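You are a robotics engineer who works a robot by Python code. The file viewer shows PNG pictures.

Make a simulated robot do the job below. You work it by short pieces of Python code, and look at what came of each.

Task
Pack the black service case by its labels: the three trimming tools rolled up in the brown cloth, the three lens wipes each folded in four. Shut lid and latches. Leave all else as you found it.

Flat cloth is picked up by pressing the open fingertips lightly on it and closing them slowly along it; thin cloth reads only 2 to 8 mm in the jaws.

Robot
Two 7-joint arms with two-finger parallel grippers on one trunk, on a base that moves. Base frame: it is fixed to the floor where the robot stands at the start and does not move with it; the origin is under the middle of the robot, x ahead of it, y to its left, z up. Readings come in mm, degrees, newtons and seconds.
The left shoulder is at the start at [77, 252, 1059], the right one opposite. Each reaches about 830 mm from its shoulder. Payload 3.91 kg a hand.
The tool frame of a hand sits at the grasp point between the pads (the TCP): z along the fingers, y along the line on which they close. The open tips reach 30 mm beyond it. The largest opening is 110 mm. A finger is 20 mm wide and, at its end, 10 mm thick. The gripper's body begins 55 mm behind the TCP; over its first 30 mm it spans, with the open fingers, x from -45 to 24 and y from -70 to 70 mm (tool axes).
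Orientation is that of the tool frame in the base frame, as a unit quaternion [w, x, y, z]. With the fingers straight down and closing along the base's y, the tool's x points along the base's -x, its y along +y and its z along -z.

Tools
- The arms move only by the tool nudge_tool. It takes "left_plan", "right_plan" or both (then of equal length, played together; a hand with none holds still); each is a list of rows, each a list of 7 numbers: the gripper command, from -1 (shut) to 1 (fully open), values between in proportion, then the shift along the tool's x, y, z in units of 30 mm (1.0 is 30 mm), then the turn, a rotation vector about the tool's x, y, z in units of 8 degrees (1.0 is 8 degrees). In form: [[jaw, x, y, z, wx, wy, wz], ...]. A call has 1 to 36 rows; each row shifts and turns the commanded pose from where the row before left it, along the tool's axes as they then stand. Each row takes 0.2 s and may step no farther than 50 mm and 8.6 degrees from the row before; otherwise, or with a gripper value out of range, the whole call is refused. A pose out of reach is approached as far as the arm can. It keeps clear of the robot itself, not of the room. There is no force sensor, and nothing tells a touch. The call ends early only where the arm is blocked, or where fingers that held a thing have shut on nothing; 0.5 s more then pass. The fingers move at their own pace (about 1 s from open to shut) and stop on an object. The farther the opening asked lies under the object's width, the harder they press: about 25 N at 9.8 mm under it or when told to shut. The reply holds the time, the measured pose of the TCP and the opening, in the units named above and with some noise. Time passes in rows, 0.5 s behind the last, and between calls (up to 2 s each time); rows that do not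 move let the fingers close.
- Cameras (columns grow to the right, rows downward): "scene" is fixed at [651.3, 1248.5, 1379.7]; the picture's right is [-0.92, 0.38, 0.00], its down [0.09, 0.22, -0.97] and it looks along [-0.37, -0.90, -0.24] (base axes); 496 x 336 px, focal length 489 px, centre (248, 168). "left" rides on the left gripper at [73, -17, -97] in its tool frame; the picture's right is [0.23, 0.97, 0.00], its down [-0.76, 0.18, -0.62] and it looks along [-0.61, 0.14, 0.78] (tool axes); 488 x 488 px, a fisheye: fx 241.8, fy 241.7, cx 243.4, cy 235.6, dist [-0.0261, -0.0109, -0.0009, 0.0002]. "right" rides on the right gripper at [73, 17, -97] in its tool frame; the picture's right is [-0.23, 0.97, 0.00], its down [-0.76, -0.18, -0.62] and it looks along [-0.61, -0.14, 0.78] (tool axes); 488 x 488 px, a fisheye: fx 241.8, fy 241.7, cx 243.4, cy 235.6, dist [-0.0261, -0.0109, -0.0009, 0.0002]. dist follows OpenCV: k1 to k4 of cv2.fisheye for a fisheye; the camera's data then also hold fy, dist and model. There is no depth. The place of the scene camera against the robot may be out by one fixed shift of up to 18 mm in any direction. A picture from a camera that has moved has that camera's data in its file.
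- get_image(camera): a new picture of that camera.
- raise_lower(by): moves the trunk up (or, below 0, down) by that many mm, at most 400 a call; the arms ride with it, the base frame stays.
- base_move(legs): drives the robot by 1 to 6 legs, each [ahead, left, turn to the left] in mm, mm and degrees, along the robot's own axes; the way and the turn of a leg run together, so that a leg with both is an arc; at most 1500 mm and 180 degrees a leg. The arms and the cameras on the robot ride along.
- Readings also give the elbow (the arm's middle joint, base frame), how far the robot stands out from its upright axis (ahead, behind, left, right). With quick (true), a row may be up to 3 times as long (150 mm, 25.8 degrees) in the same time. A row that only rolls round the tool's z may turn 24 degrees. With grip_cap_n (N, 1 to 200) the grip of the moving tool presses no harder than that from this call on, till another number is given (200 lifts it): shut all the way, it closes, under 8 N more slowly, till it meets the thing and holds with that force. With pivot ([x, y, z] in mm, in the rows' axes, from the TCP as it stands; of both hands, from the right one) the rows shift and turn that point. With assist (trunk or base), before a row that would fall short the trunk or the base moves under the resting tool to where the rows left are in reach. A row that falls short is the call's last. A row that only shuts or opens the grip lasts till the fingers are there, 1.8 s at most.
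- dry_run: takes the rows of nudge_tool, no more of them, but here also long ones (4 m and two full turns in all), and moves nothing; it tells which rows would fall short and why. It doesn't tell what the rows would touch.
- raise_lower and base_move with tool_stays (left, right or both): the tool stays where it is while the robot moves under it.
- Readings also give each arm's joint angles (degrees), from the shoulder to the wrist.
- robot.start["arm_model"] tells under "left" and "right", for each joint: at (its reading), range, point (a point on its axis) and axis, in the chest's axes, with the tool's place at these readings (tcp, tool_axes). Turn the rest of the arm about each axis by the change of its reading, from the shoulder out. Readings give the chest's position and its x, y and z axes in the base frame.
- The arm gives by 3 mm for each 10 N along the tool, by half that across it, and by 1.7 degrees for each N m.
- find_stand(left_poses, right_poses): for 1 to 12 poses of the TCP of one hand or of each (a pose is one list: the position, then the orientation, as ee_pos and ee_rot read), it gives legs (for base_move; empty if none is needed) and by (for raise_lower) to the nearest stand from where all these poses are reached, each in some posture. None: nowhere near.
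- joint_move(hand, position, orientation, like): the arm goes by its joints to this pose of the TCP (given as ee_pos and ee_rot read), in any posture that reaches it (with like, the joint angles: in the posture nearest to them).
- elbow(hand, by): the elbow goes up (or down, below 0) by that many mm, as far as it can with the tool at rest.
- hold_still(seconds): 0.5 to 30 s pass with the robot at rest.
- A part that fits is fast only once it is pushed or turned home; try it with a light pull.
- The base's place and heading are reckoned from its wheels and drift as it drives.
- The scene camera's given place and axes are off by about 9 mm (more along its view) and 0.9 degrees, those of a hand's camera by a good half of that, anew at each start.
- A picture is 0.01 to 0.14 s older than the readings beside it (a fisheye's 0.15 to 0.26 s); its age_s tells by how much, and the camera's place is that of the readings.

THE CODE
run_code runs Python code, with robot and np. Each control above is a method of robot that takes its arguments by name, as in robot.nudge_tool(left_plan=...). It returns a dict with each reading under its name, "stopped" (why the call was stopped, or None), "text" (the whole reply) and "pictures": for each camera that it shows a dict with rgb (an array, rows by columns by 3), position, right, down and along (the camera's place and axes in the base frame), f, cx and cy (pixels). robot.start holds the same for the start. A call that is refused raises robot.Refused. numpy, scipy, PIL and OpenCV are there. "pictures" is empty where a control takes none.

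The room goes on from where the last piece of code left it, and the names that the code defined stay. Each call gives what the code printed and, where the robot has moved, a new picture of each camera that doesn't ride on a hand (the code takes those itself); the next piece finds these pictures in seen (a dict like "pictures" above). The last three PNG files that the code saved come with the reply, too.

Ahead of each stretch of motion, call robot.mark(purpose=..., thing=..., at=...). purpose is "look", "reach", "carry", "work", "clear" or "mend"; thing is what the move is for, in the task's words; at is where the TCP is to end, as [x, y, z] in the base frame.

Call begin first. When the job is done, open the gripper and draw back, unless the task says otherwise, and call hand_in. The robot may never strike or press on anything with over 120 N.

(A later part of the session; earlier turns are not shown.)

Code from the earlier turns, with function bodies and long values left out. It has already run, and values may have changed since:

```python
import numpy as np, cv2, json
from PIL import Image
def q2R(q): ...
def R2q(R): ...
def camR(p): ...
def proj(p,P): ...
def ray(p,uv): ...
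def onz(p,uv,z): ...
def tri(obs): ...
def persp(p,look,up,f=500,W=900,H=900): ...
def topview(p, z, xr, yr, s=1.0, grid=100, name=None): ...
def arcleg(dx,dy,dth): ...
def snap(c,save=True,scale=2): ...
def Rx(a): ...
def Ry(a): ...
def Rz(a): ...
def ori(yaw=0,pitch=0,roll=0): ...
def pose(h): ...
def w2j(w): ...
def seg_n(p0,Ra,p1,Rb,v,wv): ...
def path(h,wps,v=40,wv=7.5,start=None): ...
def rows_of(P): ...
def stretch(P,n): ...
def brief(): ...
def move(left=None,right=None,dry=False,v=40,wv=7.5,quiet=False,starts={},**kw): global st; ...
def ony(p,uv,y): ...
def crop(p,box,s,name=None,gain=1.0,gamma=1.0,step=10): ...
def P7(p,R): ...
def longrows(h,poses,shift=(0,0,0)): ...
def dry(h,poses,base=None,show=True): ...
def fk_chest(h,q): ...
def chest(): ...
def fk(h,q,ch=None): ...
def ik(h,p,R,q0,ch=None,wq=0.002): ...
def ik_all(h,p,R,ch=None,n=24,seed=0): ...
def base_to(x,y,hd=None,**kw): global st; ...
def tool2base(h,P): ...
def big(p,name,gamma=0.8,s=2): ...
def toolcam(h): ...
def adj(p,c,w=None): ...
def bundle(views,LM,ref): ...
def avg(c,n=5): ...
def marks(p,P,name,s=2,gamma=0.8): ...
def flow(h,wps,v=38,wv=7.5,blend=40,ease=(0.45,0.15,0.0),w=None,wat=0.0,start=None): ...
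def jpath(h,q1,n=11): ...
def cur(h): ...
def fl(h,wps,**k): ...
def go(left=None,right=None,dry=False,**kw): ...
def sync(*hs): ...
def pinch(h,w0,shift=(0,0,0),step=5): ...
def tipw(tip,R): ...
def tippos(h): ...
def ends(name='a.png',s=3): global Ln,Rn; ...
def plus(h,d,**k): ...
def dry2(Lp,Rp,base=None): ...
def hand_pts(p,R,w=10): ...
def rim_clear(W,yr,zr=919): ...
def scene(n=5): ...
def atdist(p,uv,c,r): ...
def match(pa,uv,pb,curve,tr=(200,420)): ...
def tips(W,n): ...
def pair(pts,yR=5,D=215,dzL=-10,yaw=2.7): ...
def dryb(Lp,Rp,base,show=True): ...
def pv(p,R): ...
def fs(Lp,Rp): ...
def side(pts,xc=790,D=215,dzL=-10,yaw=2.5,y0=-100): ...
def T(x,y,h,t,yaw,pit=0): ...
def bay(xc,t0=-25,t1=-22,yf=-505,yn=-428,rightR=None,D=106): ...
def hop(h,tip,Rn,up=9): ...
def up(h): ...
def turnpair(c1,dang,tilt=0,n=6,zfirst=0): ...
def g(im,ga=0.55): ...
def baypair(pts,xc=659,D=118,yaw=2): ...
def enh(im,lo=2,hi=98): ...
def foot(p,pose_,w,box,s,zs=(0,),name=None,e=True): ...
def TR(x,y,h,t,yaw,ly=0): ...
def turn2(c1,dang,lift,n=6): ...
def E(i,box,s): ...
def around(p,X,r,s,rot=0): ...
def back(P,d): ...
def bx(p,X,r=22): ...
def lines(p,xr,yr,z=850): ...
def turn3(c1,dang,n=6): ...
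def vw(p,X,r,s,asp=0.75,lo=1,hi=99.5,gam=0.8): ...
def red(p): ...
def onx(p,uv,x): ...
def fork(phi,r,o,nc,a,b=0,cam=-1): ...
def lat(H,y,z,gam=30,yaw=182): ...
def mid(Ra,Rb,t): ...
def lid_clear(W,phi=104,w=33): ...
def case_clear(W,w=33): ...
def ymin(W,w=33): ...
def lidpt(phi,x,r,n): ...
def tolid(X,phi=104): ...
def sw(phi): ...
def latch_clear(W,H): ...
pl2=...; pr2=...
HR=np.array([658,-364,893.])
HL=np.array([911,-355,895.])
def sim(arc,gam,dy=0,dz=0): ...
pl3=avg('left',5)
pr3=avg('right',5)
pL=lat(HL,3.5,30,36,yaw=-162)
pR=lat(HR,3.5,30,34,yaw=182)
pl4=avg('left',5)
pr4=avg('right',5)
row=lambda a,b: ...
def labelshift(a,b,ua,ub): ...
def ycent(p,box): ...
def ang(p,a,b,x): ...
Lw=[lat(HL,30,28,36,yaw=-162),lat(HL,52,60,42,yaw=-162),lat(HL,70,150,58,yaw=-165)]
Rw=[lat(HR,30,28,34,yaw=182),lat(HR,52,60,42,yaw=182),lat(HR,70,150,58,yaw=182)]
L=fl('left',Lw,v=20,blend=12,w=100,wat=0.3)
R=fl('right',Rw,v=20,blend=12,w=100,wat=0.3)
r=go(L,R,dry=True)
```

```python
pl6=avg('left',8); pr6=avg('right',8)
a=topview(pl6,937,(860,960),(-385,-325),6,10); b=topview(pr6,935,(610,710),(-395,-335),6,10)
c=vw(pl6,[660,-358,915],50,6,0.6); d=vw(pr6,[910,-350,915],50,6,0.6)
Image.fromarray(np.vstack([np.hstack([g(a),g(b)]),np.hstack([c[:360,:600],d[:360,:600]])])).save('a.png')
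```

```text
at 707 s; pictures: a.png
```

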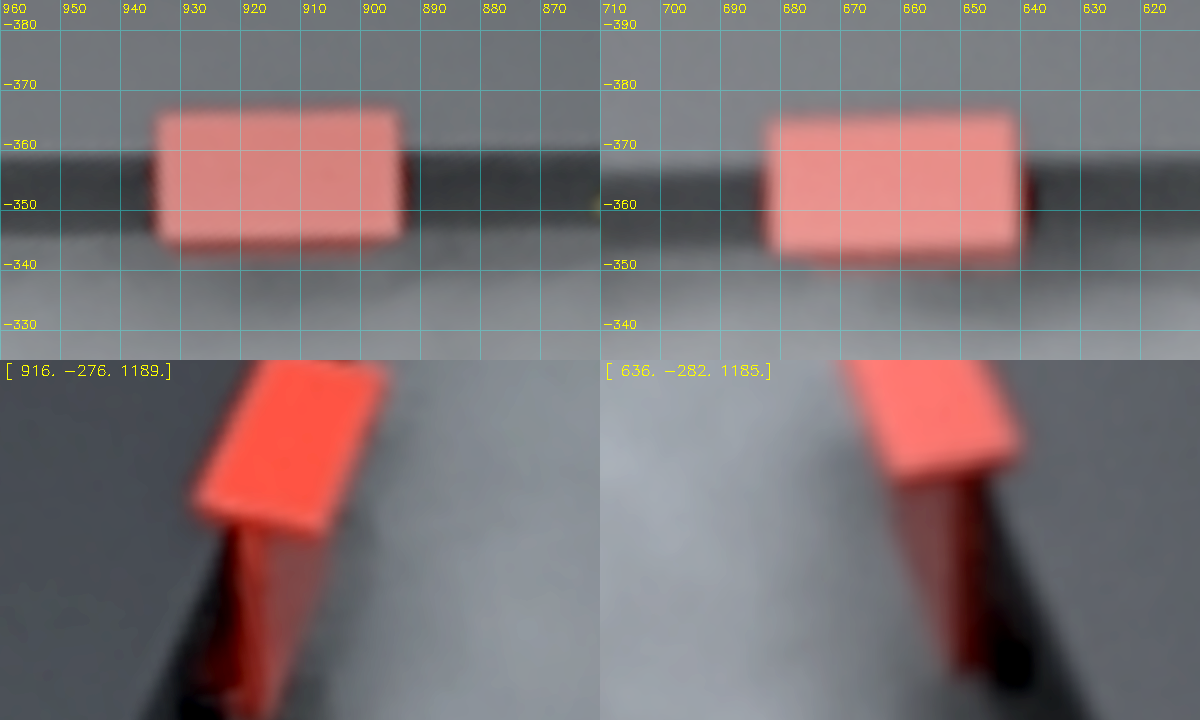

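Request:
hand_in()

```text
Handed in.
```

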